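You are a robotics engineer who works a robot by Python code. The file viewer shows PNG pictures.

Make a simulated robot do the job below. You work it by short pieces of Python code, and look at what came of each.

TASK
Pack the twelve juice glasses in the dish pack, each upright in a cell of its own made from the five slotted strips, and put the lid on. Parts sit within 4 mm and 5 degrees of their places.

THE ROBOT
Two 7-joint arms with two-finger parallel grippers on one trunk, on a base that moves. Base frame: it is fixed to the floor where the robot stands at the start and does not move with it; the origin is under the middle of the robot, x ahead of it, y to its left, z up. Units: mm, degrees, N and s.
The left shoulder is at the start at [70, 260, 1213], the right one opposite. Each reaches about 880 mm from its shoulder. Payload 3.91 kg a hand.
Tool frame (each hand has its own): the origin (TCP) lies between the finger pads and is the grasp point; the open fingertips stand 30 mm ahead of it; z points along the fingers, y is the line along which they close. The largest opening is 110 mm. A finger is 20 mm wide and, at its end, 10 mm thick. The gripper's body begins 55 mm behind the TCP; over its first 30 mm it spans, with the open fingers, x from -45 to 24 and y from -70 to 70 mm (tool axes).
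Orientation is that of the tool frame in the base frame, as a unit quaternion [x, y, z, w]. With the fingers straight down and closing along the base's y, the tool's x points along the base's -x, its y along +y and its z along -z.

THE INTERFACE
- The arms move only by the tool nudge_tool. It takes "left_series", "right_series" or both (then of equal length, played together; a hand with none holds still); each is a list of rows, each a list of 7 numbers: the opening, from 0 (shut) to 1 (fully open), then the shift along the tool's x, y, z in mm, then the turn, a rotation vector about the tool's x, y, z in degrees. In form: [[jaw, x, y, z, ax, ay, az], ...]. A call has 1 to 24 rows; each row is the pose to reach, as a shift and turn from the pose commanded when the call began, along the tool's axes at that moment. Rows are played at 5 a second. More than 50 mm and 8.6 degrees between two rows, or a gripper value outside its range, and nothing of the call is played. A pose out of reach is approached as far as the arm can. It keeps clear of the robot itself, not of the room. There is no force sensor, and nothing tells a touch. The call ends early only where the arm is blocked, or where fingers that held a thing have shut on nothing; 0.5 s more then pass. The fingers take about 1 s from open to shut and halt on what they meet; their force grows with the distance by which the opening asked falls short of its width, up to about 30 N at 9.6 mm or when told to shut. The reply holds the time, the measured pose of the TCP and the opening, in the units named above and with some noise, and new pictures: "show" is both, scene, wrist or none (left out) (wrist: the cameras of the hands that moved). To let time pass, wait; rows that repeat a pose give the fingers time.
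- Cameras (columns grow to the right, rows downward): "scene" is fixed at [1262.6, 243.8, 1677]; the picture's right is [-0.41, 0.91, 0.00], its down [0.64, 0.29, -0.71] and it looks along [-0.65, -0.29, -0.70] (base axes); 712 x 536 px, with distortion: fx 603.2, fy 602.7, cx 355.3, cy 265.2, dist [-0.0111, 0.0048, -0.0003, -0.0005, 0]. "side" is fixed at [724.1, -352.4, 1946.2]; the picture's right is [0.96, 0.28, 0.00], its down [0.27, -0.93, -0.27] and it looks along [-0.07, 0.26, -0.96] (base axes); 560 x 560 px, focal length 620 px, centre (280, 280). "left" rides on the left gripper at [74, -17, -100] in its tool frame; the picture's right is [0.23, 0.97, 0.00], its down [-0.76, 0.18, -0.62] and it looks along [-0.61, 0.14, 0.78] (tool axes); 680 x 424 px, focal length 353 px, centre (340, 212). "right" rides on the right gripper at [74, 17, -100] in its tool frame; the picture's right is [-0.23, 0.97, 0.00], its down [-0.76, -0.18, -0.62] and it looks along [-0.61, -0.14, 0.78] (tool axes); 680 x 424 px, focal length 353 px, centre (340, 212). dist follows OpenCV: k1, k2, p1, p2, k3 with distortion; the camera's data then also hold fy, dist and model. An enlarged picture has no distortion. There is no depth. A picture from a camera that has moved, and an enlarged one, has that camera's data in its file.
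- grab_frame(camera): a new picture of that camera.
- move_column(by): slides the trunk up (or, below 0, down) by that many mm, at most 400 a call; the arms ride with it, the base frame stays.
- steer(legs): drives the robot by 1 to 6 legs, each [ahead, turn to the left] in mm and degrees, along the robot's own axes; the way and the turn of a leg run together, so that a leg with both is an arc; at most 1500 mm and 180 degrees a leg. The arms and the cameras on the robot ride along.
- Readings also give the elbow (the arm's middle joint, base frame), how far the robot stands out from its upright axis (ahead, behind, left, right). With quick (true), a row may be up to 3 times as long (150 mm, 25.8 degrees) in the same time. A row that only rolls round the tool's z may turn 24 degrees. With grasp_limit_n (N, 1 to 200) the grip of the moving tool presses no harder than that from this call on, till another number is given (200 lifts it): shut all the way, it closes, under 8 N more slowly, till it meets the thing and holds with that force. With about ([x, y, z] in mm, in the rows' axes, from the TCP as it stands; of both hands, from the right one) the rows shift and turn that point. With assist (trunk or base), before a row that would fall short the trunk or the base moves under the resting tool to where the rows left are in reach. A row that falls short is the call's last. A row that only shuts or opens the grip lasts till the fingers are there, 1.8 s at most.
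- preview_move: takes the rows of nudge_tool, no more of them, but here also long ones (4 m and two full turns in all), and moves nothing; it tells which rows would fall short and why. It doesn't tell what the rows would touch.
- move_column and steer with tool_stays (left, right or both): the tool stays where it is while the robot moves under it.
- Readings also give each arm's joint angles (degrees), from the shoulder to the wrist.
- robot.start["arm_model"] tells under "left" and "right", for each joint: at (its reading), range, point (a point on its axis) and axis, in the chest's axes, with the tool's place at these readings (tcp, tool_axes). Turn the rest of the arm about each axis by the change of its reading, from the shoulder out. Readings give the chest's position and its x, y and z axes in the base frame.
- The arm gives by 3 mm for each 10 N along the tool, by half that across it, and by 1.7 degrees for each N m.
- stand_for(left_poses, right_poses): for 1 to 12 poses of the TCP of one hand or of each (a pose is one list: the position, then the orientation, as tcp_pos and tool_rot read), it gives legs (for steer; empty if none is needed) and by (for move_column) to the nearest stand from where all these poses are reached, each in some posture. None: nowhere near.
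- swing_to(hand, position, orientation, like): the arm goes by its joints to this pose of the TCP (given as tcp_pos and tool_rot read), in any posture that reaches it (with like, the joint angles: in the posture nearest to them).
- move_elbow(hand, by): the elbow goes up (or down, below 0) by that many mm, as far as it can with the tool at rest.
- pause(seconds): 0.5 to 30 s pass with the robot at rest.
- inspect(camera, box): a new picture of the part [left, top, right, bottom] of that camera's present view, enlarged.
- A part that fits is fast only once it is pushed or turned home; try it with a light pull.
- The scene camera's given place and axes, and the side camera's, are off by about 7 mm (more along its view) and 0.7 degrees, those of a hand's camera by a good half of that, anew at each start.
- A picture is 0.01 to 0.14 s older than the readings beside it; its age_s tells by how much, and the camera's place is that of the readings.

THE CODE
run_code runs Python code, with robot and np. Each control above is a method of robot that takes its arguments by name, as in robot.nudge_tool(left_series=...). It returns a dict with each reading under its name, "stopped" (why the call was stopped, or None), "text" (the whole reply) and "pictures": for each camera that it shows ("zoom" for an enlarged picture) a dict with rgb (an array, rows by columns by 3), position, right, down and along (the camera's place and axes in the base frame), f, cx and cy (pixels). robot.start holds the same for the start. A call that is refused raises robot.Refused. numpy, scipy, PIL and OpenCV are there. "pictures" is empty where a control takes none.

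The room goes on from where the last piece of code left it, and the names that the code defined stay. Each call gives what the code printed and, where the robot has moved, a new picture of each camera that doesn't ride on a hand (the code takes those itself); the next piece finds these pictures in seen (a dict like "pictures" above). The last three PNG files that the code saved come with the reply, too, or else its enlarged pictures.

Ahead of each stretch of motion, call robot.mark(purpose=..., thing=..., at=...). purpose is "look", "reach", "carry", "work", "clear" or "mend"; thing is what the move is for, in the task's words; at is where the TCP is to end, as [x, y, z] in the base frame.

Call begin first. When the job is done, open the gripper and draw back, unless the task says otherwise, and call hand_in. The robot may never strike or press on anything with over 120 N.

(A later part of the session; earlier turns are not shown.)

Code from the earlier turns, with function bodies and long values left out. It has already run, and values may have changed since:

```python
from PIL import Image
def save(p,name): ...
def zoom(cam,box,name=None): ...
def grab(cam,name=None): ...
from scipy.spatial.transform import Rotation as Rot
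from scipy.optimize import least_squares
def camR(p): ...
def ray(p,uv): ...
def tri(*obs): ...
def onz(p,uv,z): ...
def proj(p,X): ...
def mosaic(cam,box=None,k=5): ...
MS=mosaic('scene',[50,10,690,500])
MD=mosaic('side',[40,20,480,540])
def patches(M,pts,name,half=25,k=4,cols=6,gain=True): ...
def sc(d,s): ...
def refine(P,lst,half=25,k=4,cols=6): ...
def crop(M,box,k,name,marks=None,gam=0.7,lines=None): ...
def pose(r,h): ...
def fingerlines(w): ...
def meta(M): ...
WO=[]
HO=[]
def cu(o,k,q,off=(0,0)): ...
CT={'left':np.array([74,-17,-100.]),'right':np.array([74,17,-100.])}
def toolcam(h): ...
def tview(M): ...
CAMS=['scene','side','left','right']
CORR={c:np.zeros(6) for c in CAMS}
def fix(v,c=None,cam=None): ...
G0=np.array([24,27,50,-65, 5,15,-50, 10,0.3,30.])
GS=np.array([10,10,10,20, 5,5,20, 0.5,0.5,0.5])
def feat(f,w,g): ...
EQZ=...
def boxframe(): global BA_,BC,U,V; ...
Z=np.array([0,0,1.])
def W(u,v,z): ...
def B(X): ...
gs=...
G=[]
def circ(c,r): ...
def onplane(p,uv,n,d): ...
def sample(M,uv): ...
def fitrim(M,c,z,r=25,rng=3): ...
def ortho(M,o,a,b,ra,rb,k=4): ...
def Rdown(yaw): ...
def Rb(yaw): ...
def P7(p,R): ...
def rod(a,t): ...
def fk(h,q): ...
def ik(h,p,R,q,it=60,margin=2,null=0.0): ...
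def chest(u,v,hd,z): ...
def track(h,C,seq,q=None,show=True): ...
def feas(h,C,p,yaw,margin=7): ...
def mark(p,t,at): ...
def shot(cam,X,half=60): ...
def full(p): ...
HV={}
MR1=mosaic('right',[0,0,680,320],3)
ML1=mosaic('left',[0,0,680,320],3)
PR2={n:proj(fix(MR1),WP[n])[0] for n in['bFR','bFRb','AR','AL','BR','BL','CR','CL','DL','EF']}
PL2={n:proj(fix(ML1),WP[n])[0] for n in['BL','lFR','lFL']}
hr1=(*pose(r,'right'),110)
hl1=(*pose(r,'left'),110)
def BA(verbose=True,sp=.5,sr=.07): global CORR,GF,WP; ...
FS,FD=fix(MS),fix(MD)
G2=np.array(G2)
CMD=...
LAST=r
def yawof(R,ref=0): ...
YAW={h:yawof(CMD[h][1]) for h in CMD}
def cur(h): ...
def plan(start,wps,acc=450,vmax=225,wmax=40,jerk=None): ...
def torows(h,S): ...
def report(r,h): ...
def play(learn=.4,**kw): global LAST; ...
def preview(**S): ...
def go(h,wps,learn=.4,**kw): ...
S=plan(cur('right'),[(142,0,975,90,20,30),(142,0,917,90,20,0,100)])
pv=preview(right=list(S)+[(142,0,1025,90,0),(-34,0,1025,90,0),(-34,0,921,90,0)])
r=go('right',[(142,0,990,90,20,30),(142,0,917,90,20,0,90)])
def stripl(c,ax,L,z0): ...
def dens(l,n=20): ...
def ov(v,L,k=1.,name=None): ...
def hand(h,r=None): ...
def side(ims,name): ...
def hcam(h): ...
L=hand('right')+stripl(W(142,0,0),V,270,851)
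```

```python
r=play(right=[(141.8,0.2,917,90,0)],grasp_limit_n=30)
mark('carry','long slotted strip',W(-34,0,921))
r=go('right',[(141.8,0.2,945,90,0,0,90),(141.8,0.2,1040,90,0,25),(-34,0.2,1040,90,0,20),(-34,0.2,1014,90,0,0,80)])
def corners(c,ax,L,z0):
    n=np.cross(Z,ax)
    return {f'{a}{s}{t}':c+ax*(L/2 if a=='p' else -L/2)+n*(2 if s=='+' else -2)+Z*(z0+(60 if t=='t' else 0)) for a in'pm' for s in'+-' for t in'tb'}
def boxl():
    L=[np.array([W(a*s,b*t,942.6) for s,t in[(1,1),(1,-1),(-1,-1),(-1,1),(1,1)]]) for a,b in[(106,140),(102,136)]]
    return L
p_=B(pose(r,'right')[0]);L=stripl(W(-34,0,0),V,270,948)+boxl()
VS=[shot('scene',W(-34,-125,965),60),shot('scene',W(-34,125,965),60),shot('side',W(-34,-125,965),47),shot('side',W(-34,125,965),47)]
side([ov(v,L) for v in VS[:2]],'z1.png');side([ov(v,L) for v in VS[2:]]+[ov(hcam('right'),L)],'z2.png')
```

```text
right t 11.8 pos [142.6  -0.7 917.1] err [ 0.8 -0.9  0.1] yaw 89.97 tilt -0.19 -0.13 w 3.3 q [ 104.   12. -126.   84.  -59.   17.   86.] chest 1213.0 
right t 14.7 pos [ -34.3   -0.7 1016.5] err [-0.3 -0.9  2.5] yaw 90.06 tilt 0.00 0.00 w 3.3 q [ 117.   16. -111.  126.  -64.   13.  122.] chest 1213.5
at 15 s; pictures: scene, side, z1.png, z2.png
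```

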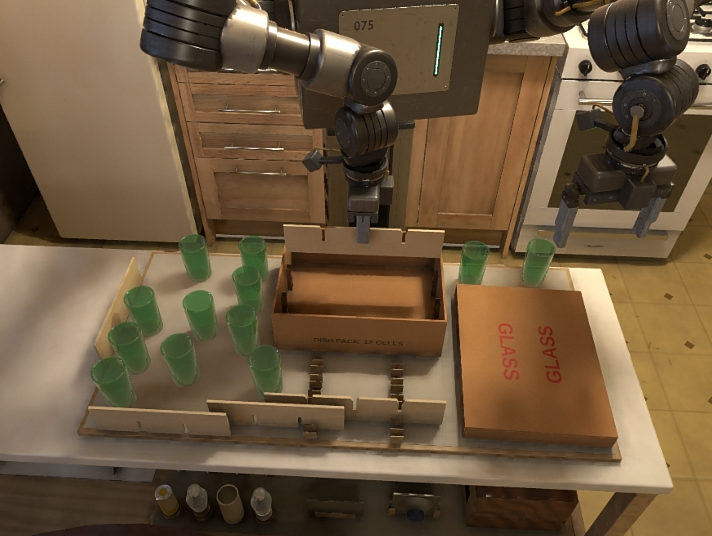

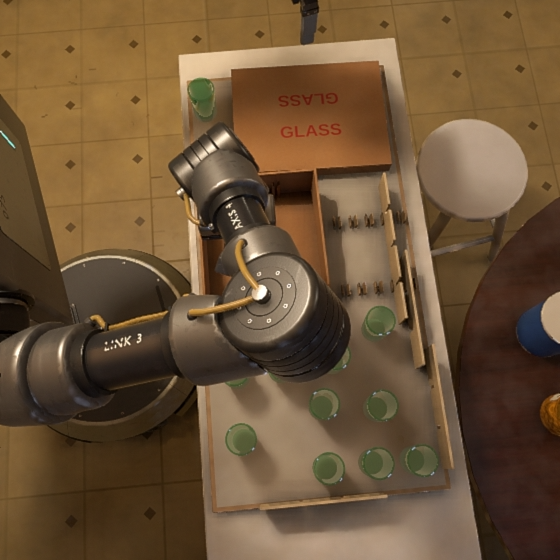

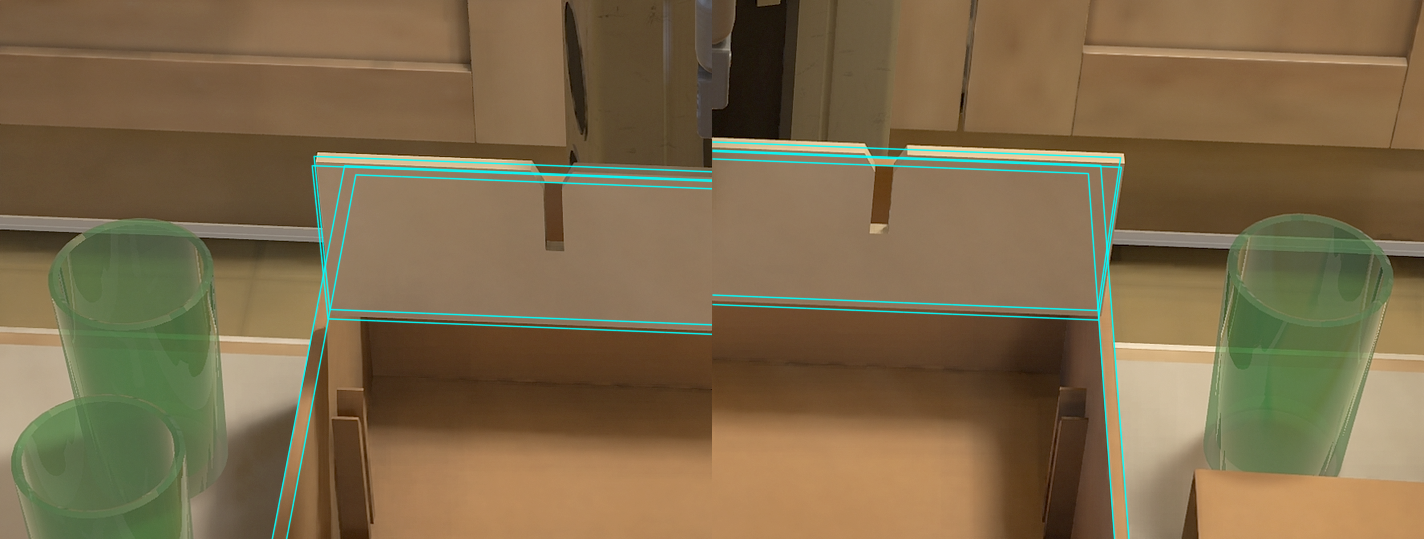

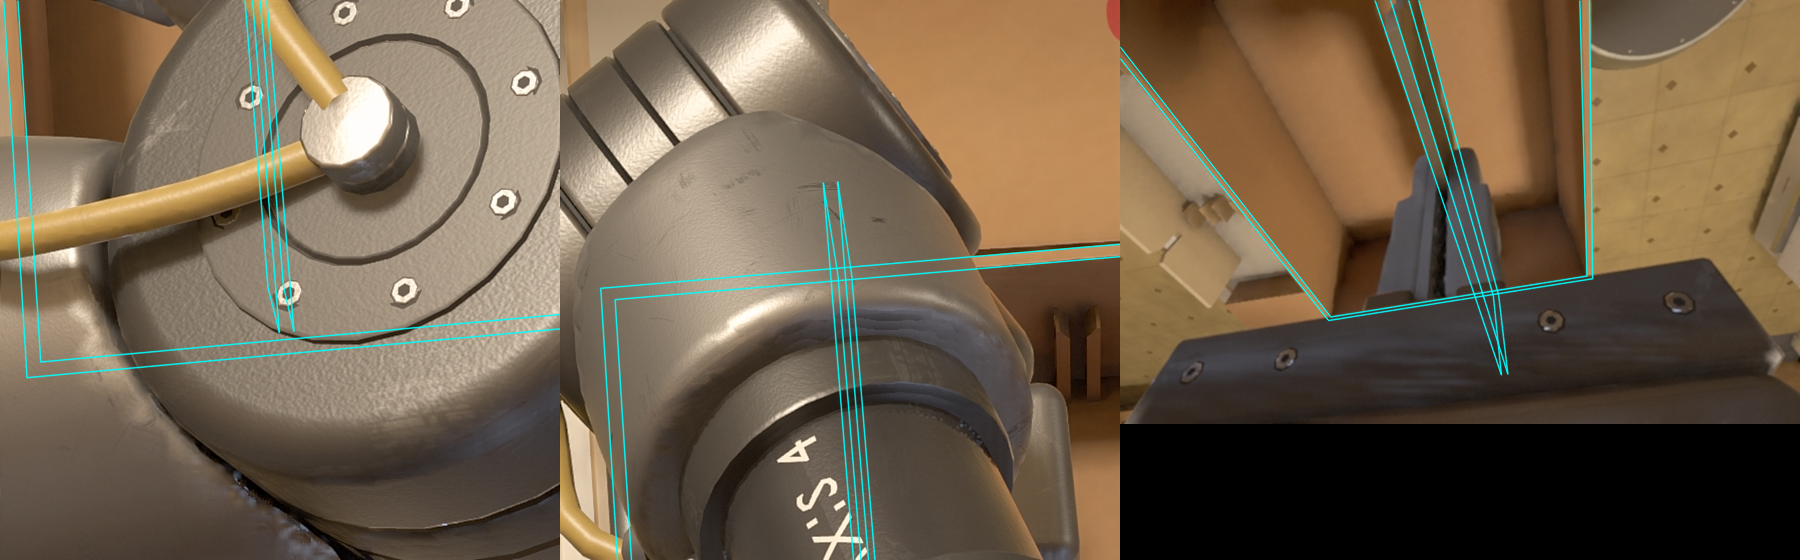

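```python
def grid(im,ra,rb,k,xs=(),ys=()):
    for x in xs: X=int(round((x-ra[0])*k));im[::4,X]=(0,255,255)
    for y in ys: Y=int(round((rb[1]-y)*k));im[Y,::4]=(0,255,255)
    return im
def ends_long(u,z0,VS):
    rb=(z0-8,z0+70)
    side([grid(ortho(fix(VS[i]),W(u+2,0,0),V,Z,ra,rb,10),ra,rb,10,[s*135],[z0,z0+60]) for i,s,ra in[(0,-1,(-155,-105)),(1,1,(105,155))]],'z1.png')
ends_long(-34,950,VS)
```

```text
at 15 s; pictures: z1.png
```

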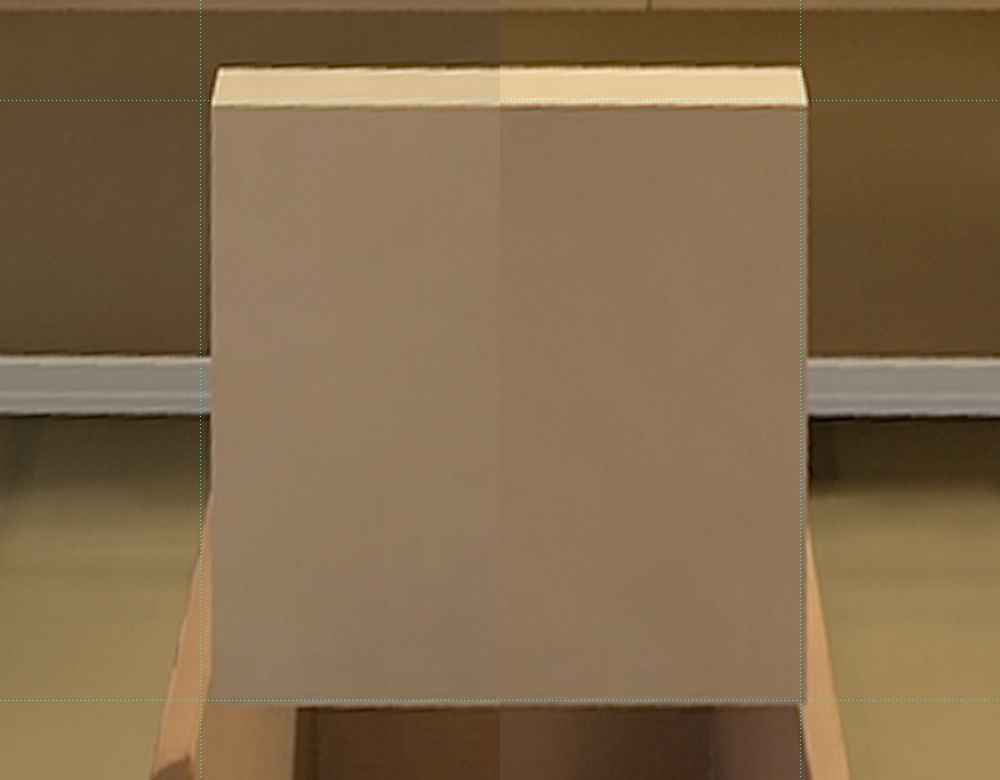

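```python
c=cur('right');print(c)
r=go('right',[(-34,c[1]-0.9,c[2]-3,90,0,0,15),(-34,c[1]-0.9,c[2]-12,90,0,0,30),(-34,c[1]-0.9,921,90,0,0,60)],learn=0.2)
L=stripl(W(-34,0,0),V,270,855)
VS=[shot('scene',W(-34,-100,900),60),shot('scene',W(-34,100,900),60)]
side([ov(v,L) for v in VS],'z1.png')
```

```text
[ -34.1   -0.2 1015.    90.     0. ]
right t 17.1 pos [-33.6  -2.6 921. ] err [ 0.4 -1.5  0. ] yaw 90.06 tilt -0.03 -0.16 w 3.3 q [ 105.   13. -117.  123.  -62.    0.  119.] chest 1213.3
at 17 s; pictures: scene, side, z1.png
```

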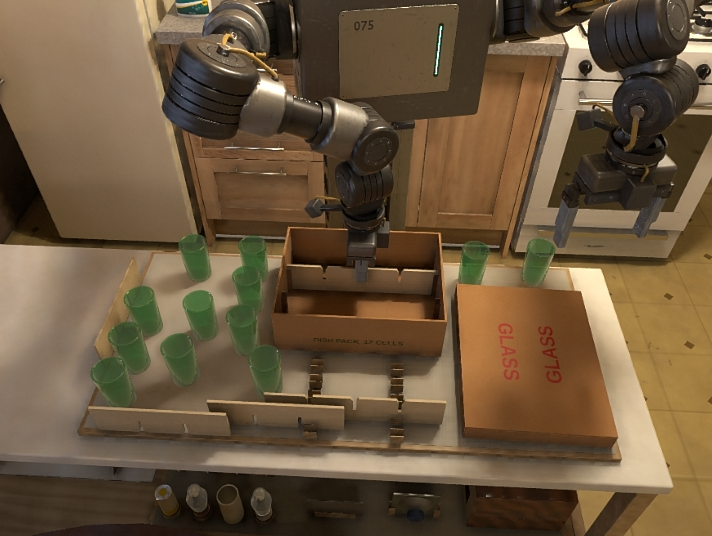

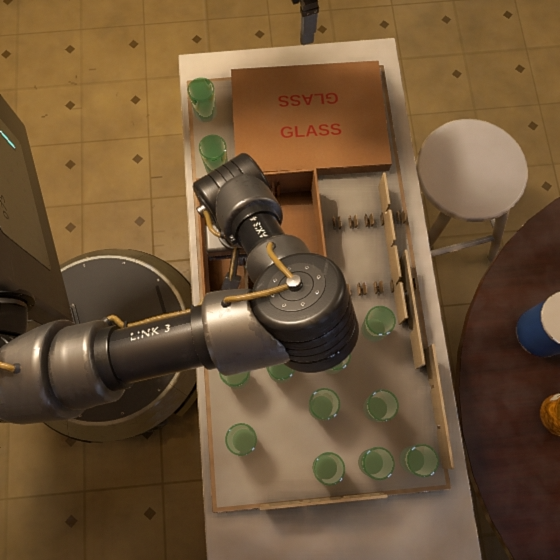

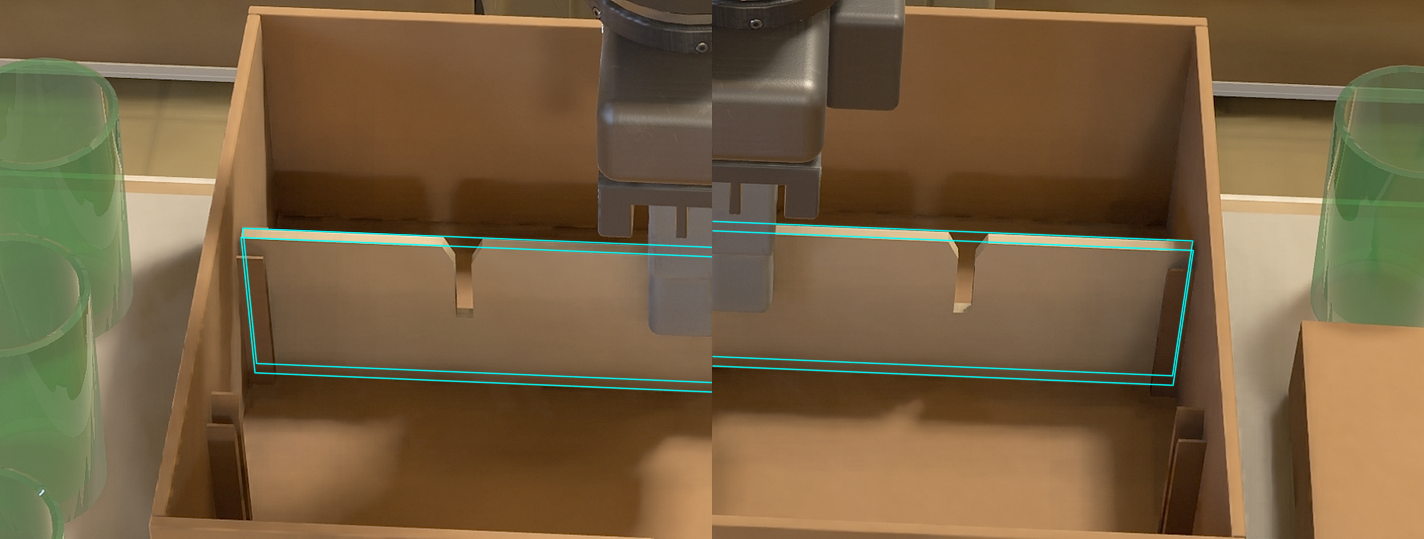

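```python
c=cur('right')
mark('work','long slotted strip',W(-34,c[1]+0.8,920))
r=play(0,right=[(-34,c[1]+0.8,920,90,0)])
mark('clear','long slotted strip',W(-34,0,920))
r=play(0,right=[(-34,c[1]+0.8,920,90,16)])
mark('reach','long slotted strip',W(232,4,917))
r=go('right',[(-34,0,1000,90,16,25),(231.3,4.5,1000,90,16,35),(231.3,4.5,917,90,16,0,80)],learn=.3)
L=hand('right')+stripl(W(232,0,0),V,270,851)
side([ov(shot('scene',W(232,0,910),70),L),ov(hcam('right'),L,1.3)],'z1.png')
def slots(us):
    M=fix(mosaic('scene',[265,220,455,330]));ra=(-145,145);rb=(875,925)
    Image.fromarray(np.vstack([grid(ortho(M,W(u+2,0,0),V,Z,ra,rb,6),ra,rb,6,[-135,-68,0,68,135],[915]) for u in us])).save('z2.png')
slots([-34])
```

```text
right t 17.5 pos [-33.7  -2.5 921. ] err [ 0.3 -2.   1. ] yaw 90.06 tilt -0.03 -0.16 w 3.3 q [ 105.   13. -117.  123.  -62.    0.  119.] chest 1213.3 
right t 18.4 pos [-33.2   0.5 918.4] err [ 0.8  1.  -1.6] yaw 90.06 tilt 0.06 -0.09 w 16.5 q [ 105.   13. -118.  122.  -62.   -0.  119.] chest 1213.2 
right t 21.7 pos [232.2   4.2 915.5] err [ 0.9 -0.3 -1.5] yaw 90.06 tilt 0.00 0.00 w 16.5 q [  98.    3. -128.   50.  -64.   30.   64.] chest 1213.4
at 22 s; pictures: scene, side, z1.png, z2.png
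```

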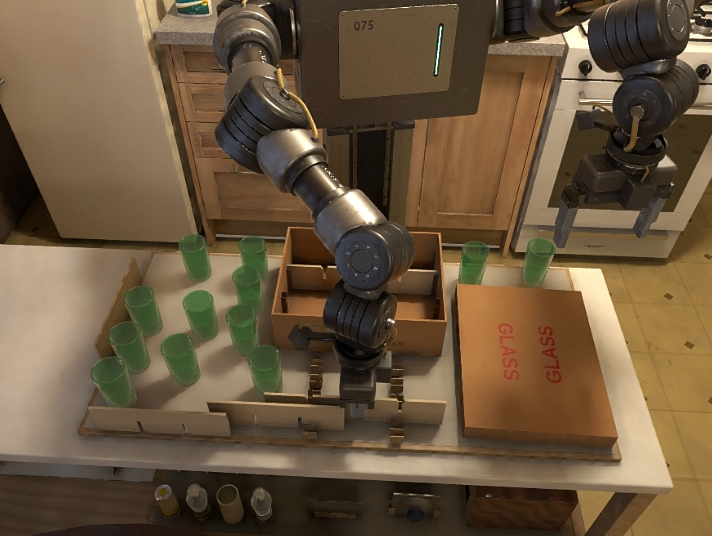

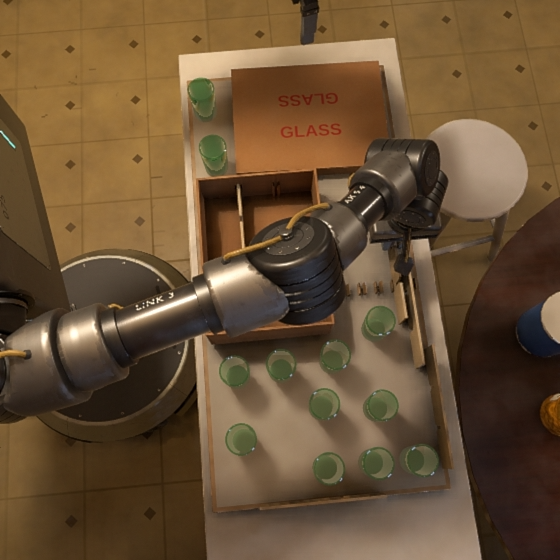

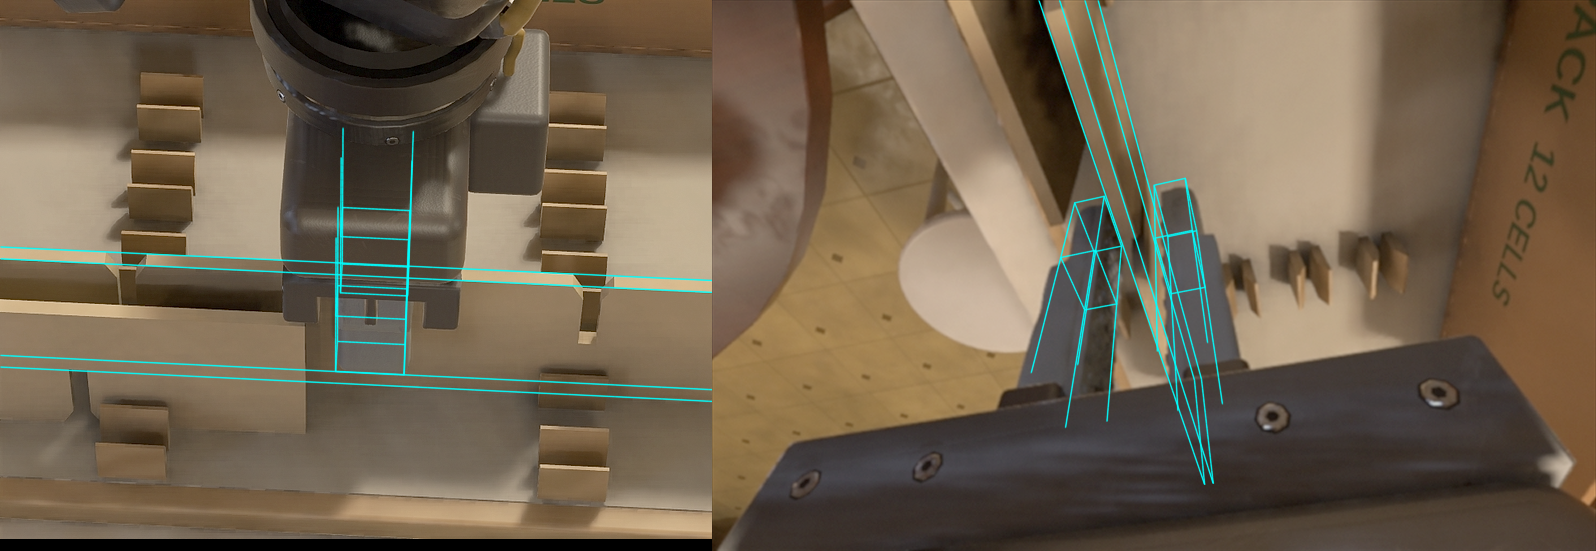

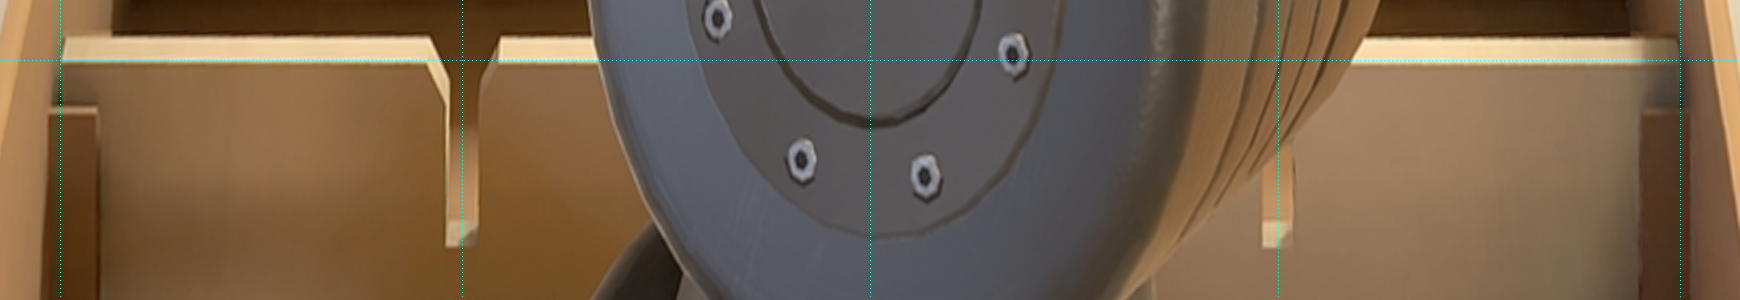

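```python
c=cur('right')
r=play(.2,right=[(*c[:3],90,0)])
mark('carry','long slotted strip',W(34,4,920))
r=go('right',[(c[0],c[1],945,90,0,0,90),(c[0],c[1],1038,90,0,25),(34,c[1],1038,90,0,20),(34,c[1],1014,90,0,0,80)],learn=.2)
VS=[shot('scene',W(34,-125,965),60),shot('scene',W(34,125,965),60)]
ends_long(34,948,VS)
```

```text
right t 22.5 pos [232.3   4.2 915.3] err [ 0.7 -0.3 -1.2] yaw 90.06 tilt 0.06 -0.09 w 3.5 q [  98.    3. -128.   50.  -64.   30.   64.] chest 1213.4 
right t 25.4 pos [  32.9    5.3 1014.2] err [-1.1  0.9  0.2] yaw 90.06 tilt 0.06 -0.09 w 3.5 q [ 113.   17. -110.  111.  -70.   16.  106.] chest 1213.8
at 25 s; pictures: scene, side, z1.png
```

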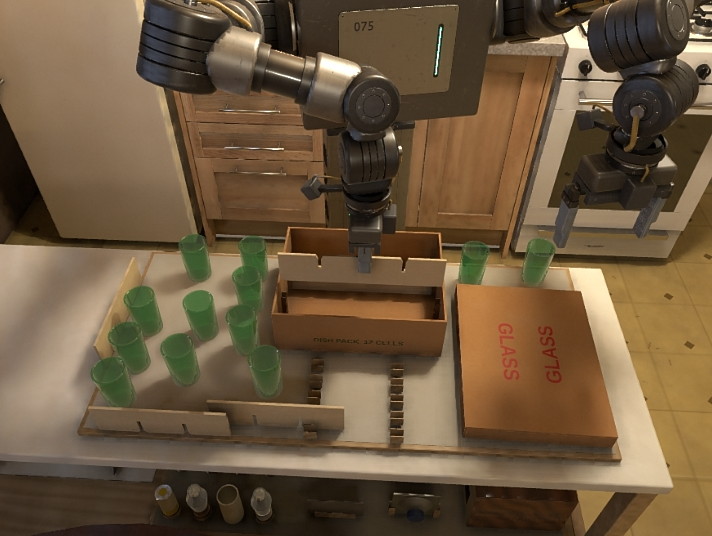

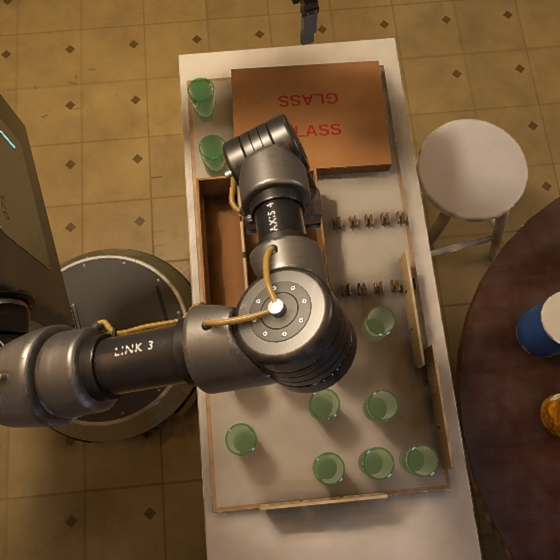

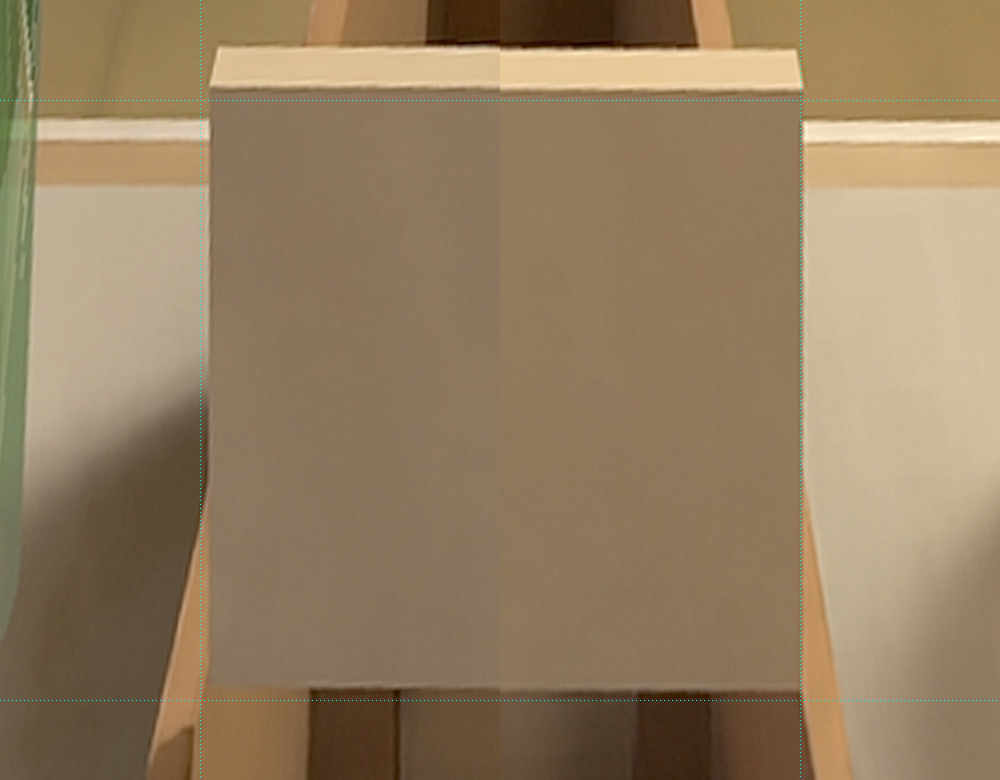

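```python
c=cur('right');print(c)
r=go('right',[(34,c[1]-0.6,c[2]-3,90,0,0,15),(34,c[1]-0.6,c[2]-12,90,0,0,30),(34,c[1]-0.5,919,90,0,0,60)],learn=0.1)
slots([34])
print(preview(right=[(34,4,1000,90,16),(250,-116,1000,90,16),(250,-116,917,90,16),(250,-116,1030,90,16),(0,68,1030,180,16),(0,68,921,180,16),(0,68,1000,180,16),(270,-285,1000,90,16),(270,-285,917,90,16),(270,-285,1030,90,16),(0,0,1030,180,16),(59,-416,1000,180,16),(59,-416,917,180,16),(59,-416,1030,180,16),(0,-68,1030,180,16),(0,-68,921,180,16)])['stopped'])
```

```text
[  33.8    4.6 1014.    90.     0. ]
right t 27.9 pos [ 33.5   4.  919.2] err [-0.5 -0.1  0.2] yaw 89.90 tilt 0.13 -0.19 w 3.5 q [ 103.   16. -116.  109.  -65.    5.  104.] chest 1214.3 
every row is in reach
None
at 28 s; pictures: scene, side, z2.png
```

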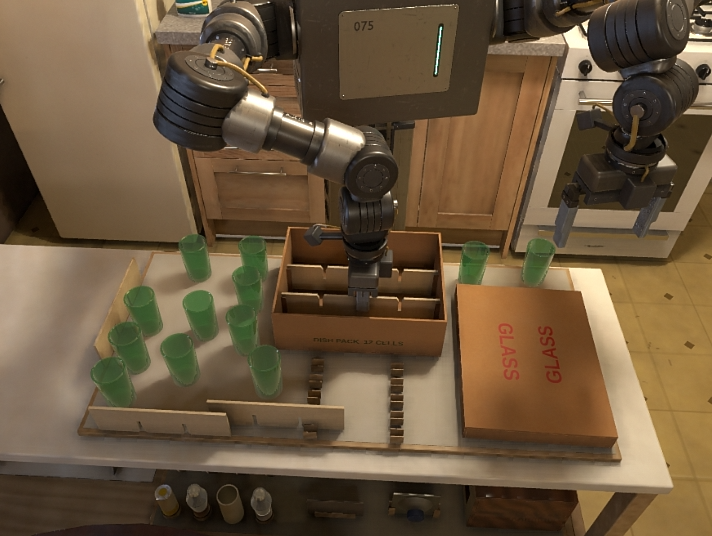

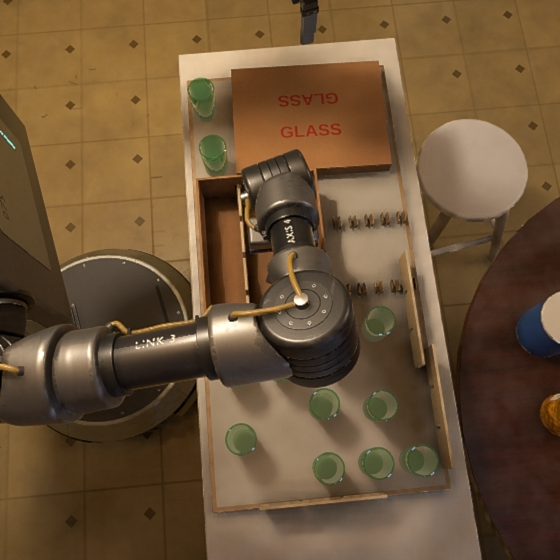

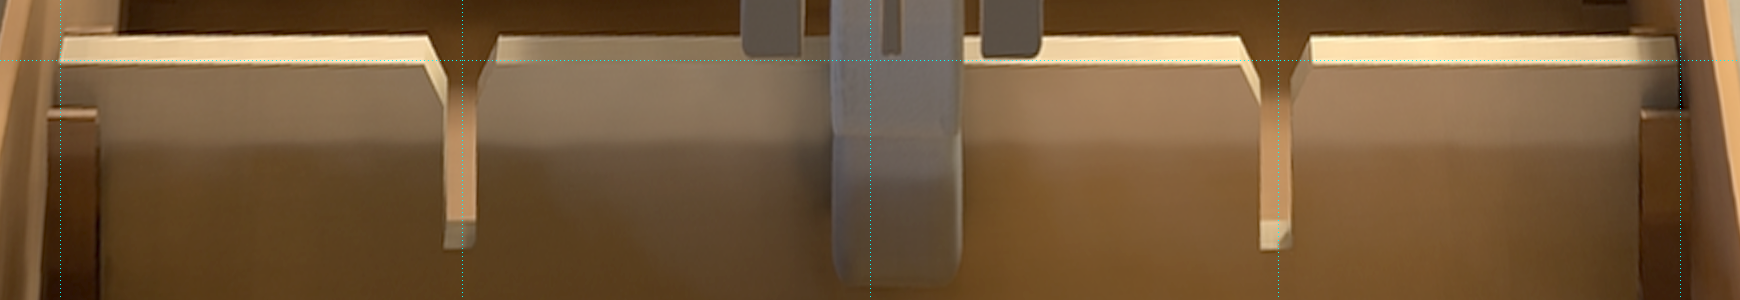

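```python
c=cur('right')
mark('clear','long slotted strip',W(*c[:3]))
r=play(0,right=[(*c[:3],90,18)])
mark('reach','short slotted strip',W(249.5,-115.6,917))
r=go('right',[(c[0],c[1],1000,90,18,25),(249.3,-115.6,1000,90,18,35),(249.3,-115.6,917.5,90,18,0,80)],learn=.15)
L=hand('right')+stripl(W(249.55,-115.55,0),V,202,851)
side([ov(shot('scene',W(250,-115,900),85),L),ov(hcam('right'),L,1.3)],'z1.png')
```

```text
right t 28.7 pos [ 33.    3.6 918.9] err [-1.  -0.5 -0.1] yaw 89.90 tilt -0.03 -0.16 w 18.4 q [ 102.   16. -116.  109.  -65.    4.  104.] chest 1214.2 
right t 32.0 pos [ 250.5 -116.1  918.3] err [ 1.2 -0.5  0.8] yaw 90.06 tilt 0.19 0.13 w 18.4 q [ 100.   19. -127.   59.  -64.   25.   56.] chest 1213.8
at 32 s; pictures: scene, side, z1.png
```

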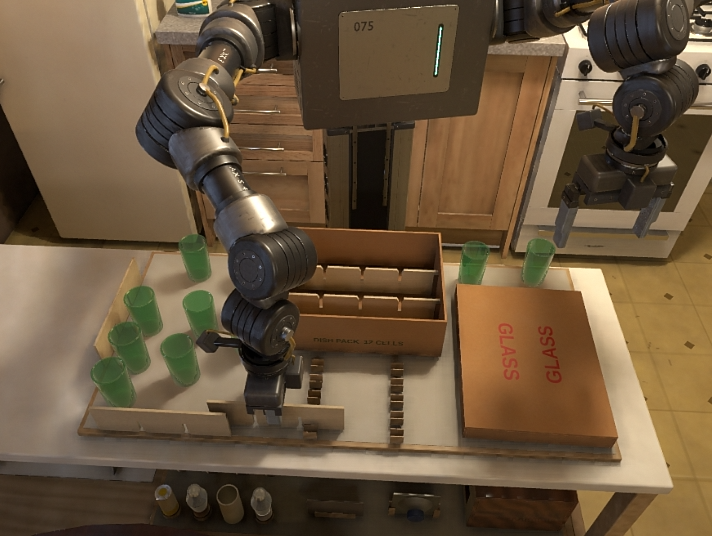

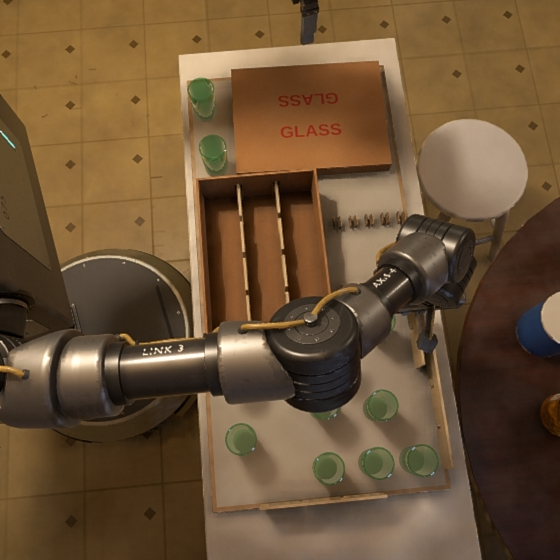

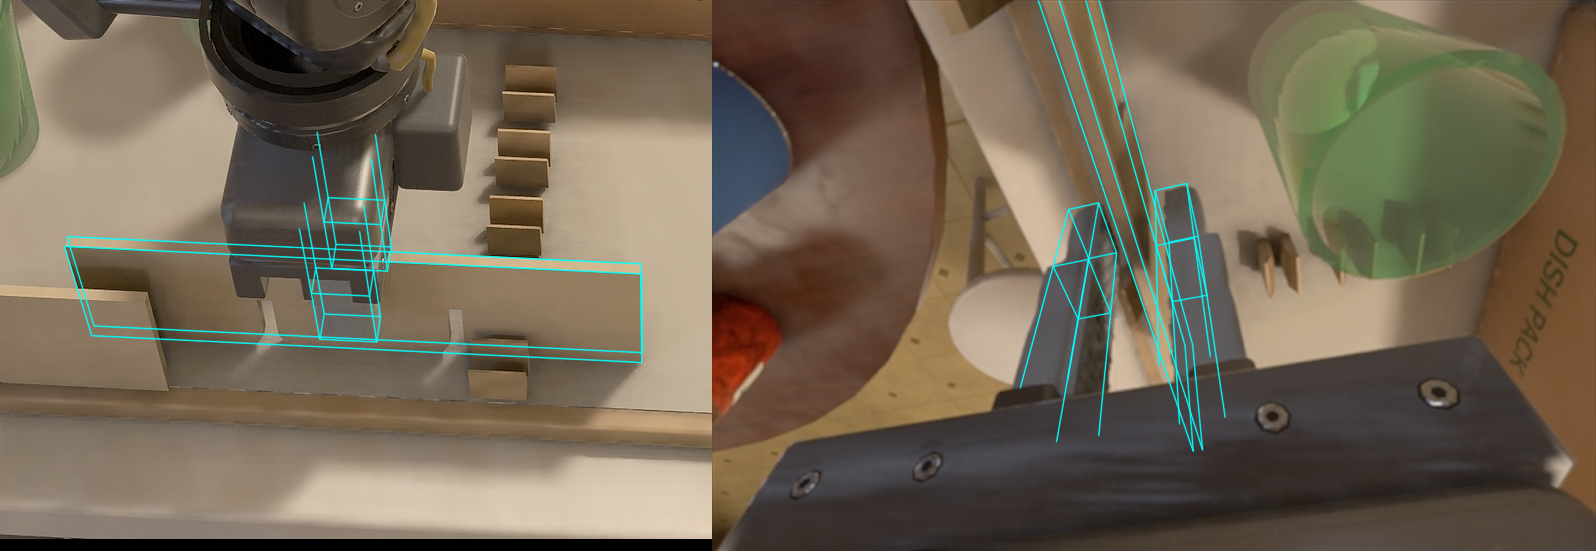

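```python
c=cur('right')
r=play(.15,right=[(*c[:3],90,0)])
mark('carry','short slotted strip',W(0,68,921))
r=go('right',[(c[0],c[1],945,90,0,0,90),(c[0],c[1],1040,90,0,22),(0,68,1036,180,0,16),(0,68,1015,180,0,0,80)],learn=.1)
def ends_short(v,z0):
    rb=(z0-15,z0+70);ims=[];im2=[]
    for cam,hf,sg in(('side',47,-1),('scene',60,-1 if v>20 else 1)):
        for s,ra in[(-1,(-120,-80)),(1,(80,120))]:
            p=shot(cam,W(s*100,v,z0+25),hf)
            ims.append(grid(ortho(fix(p),W(0,v+2*sg,0),U,Z,ra,rb,9),ra,rb,9,[s*101],[z0,z0+60]))
            if cam=='scene':
                uv=proj(fix(p),W(s*100,v,z0+25))[0]
                im2.append(crop(p,[uv[0]-60,uv[1]-110,uv[0]+60,uv[1]+110],4,None,marks=proj(fix(p),np.array(list(corners(W(0,v,0),U,202,z0).values())))))
    side(ims,'z1.png');side(im2,'z2.png')
    ov(shot('right',W(-100,v,z0),110),stripl(W(0,v,0),U,202,z0)+boxl()+stripl(W(-34,0,0),V,270,855),2,'z3.png')
ends_short(68,948.5)
```

```text
right t 33.0 pos [ 250.1 -116.1  918.7] err [ 0.6 -0.4  1.1] yaw 90.06 tilt 0.19 0.13 w 3.0 q [ 100.   19. -127.   59.  -64.   25.   56.] chest 1213.8 
right t 37.3 pos [  -0.8   69.  1014.9] err [-0.8  1.  -0.1] yaw 180.02 tilt 0.04 0.23 w 3.0 q [ 116.    6. -113.  109.  -62.   18.   26.] chest 1214.1
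at 37 s; pictures: scene, side, z1.png, z2.png, z3.png
```

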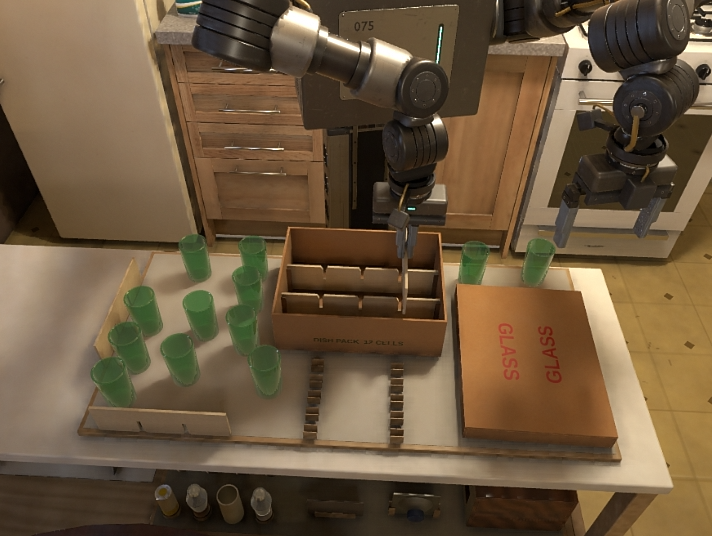

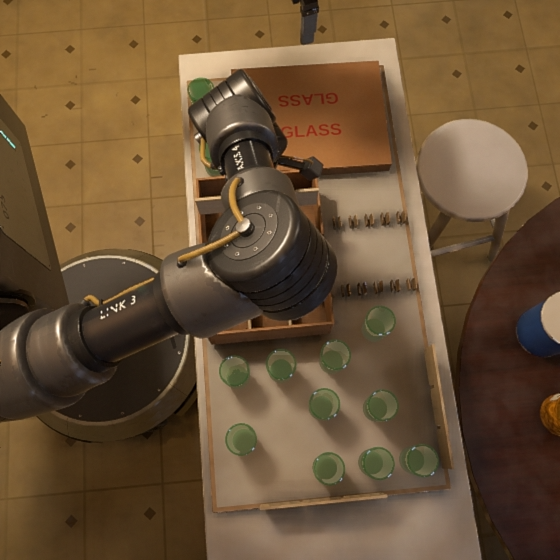

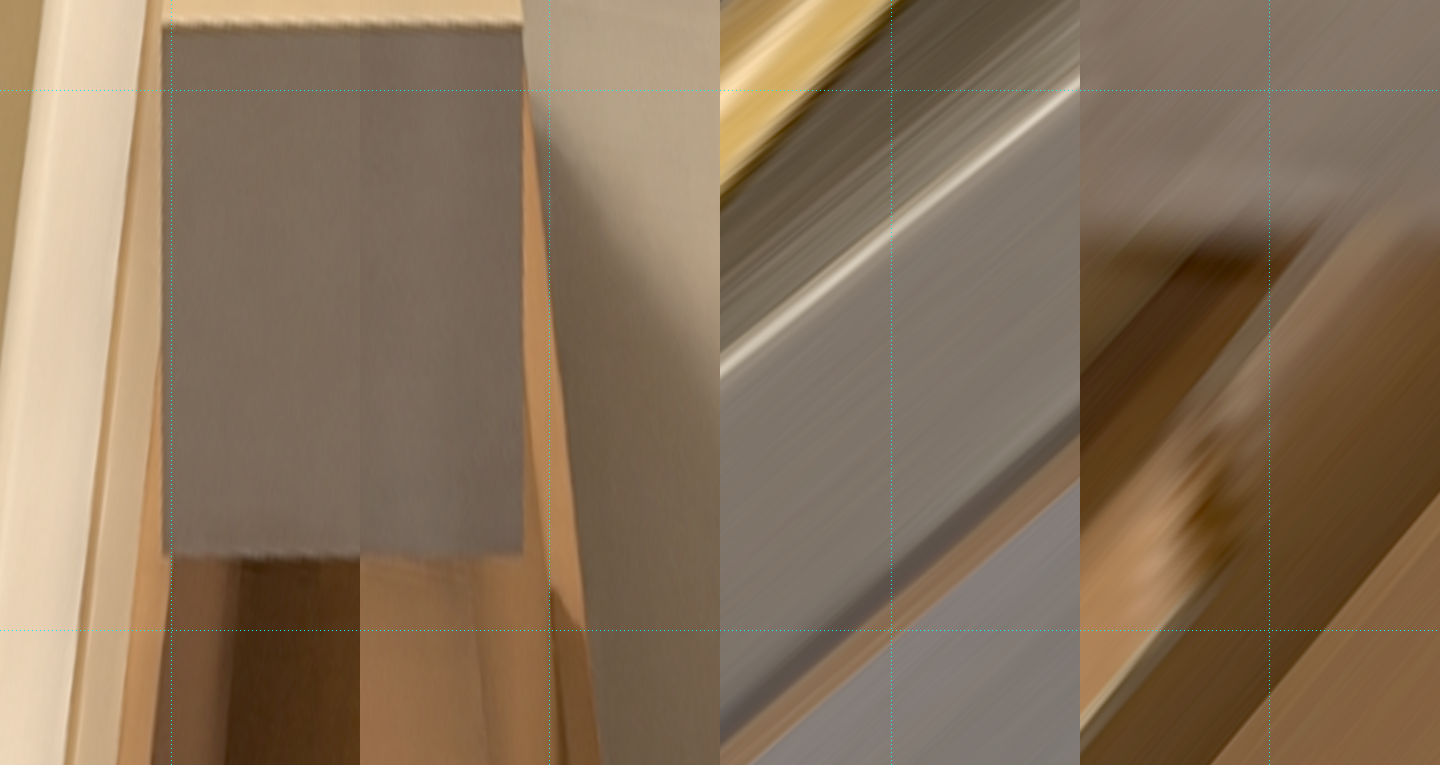

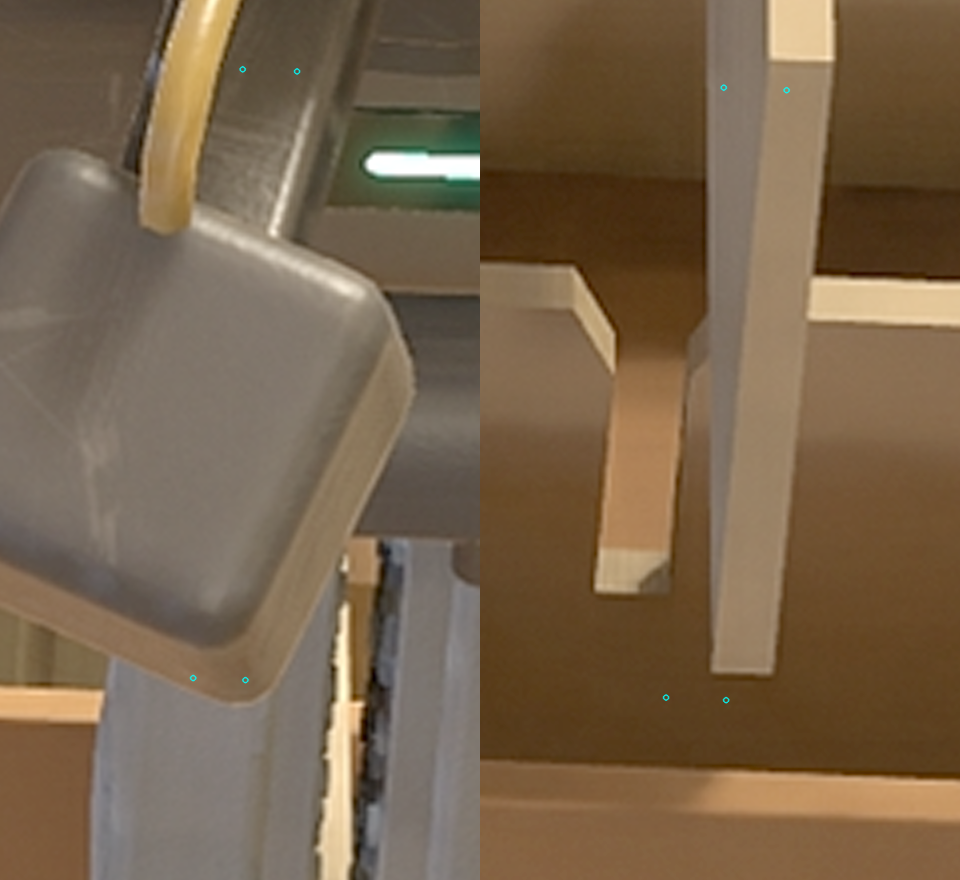

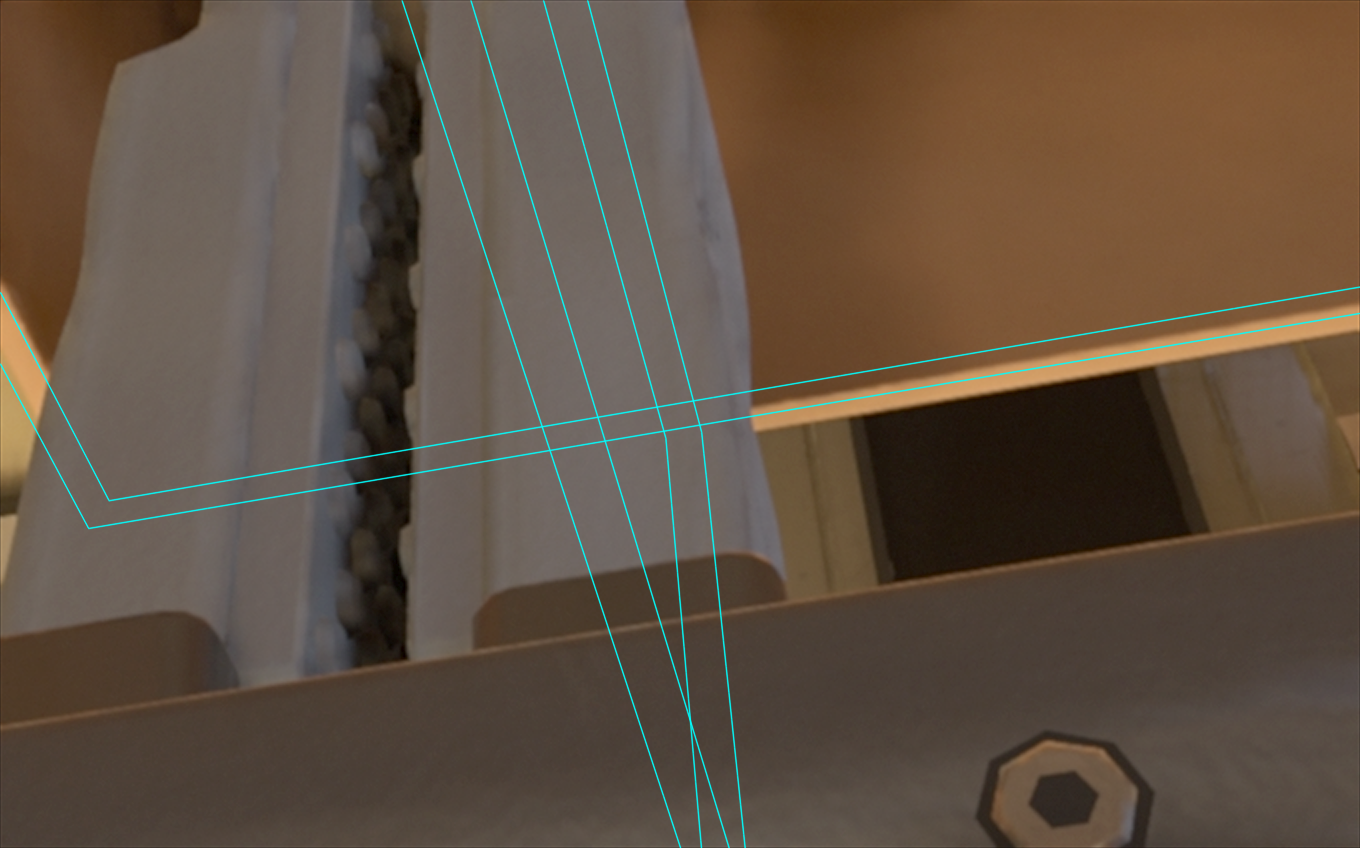

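```python
def fit_short(v,z0,sidep,scenep):
    """sidep: dict corner->(x,y) in z1; scenep: dict corner->(x,y) in z2"""
    C=corners(W(0,v,0),U,202,z0);obs=[]
    for n,(x,y) in sidep.items():
        u=-120+x/9 if x<360 else 80+(x-360)/9;obs.append((FD,C[n],proj(FD,W(u,v-2,z0+70-y/9))[0]))
    for n,(x,y) in scenep.items():
        s=1 if x>480 else -1;uv=proj(FS,W(s*100,v,z0+25))[0]
        obs.append((FS,C[n],uv+(np.array([x%480,y])-[240,440])/4*FS['f']/VS[0]['f']))
    c=W(0,v,z0+66)
    def res(x):
        R=Rot.from_rotvec(np.radians(x[3]*U+x[4]*V+x[5]*Z)).as_matrix()
        return np.r_[np.concatenate([proj(M,c+x[0]*U+x[1]*V+x[2]*Z+R@(X-c))[0]-uv for M,X,uv in obs])/.5,x[:3]/3,x[3:]/.4]
    s=least_squares(res,np.zeros(6));print('du dv dz, rot u v z',np.round(s.x,2).tolist(),'sd',np.round(np.sqrt(np.diag(np.linalg.inv(s.jac.T@s.jac))),2).tolist(),'res',s.fun[:-6]*.5);return s.x
x=fit_short(68,948.5,{'m-t':(162,27),'m-b':(162,555),'p-t':(523,27),'p-b':(523,555)},{'p-t':(768,60),'p+t':(834,61),'p-b':(711,672),'p+b':(774,674)})
print(cur('right'))
L=hand('right')+boxl()+stripl(W(-34,0,0),V,270,855)+stripl(W(34,0,0),V,270,855)
side([ov(shot('scene',W(0,68,990),60),L),ov(hcam('right'),L,1.6)],'z1.png')
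```

```text
du dv dz, rot u v z [-2.04, 2.91, 0.39, 0.23, -0.12, -0.04] sd [0.12, 0.14, 0.25, 0.11, 0.11, 0.06] res [-1.  -0.1 -0.3  0.2  0.4 -0.3  0.5  0.1  0.2 -0.1 -0.5  0.2  0.4  0.  -0.2  0.1]
[  -0.1   68.1 1015.   180.     0. ]
at 37 s; pictures: z1.png
```

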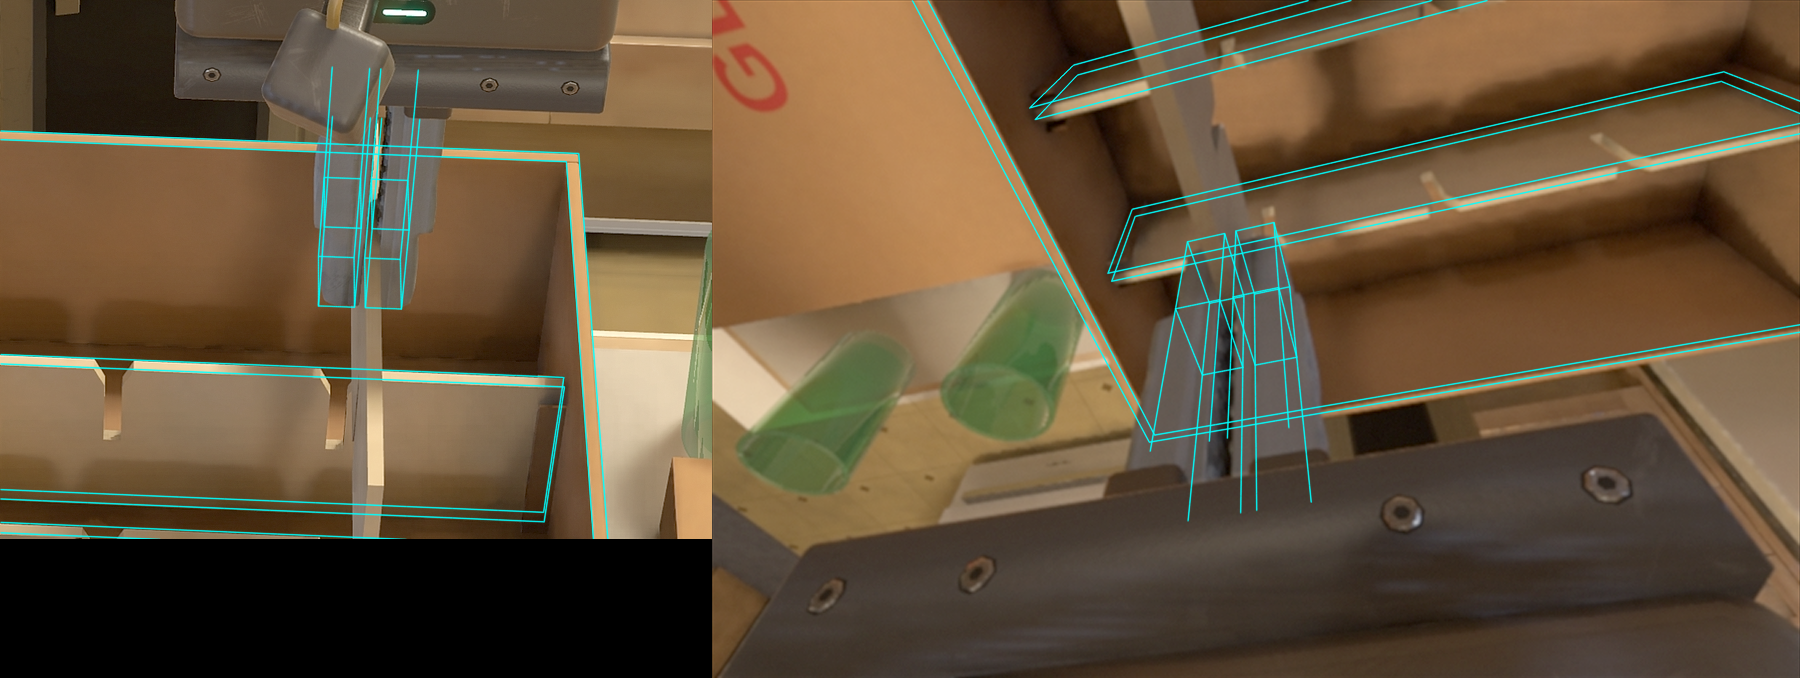

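```python
c=cur('right');u_,v_=c[0]+1.95,c[1]-3.1
r=go('right',[(u_,v_,c[2]-3,180,0,0,12),(u_,v_,c[2]-11,180,0,0,20),(u_,v_,985,180,0,0,60),(u_,v_,921.3,180,0,0,45)],learn=0)
def check_short(vs):
    M=fix(mosaic('scene',[265,220,455,330]));L=[]
    for v in vs: L+=[l[2:4] for l in stripl(W(0,v,0),U,202,855)]
    crop(M,full(M),1.7,'z1.png',marks=[q for l in L for q in proj(M,l)])
check_short([68])
```

```text
right t 40.6 pos [  1.6  65.  922. ] err [-0.2  0.   0.7] yaw 179.89 tilt 0.04 0.23 w 3.0 q [ 106.    4. -119.  107.  -59.    8.   24.] chest 1213.9
at 41 s; pictures: scene, side, z1.png
```

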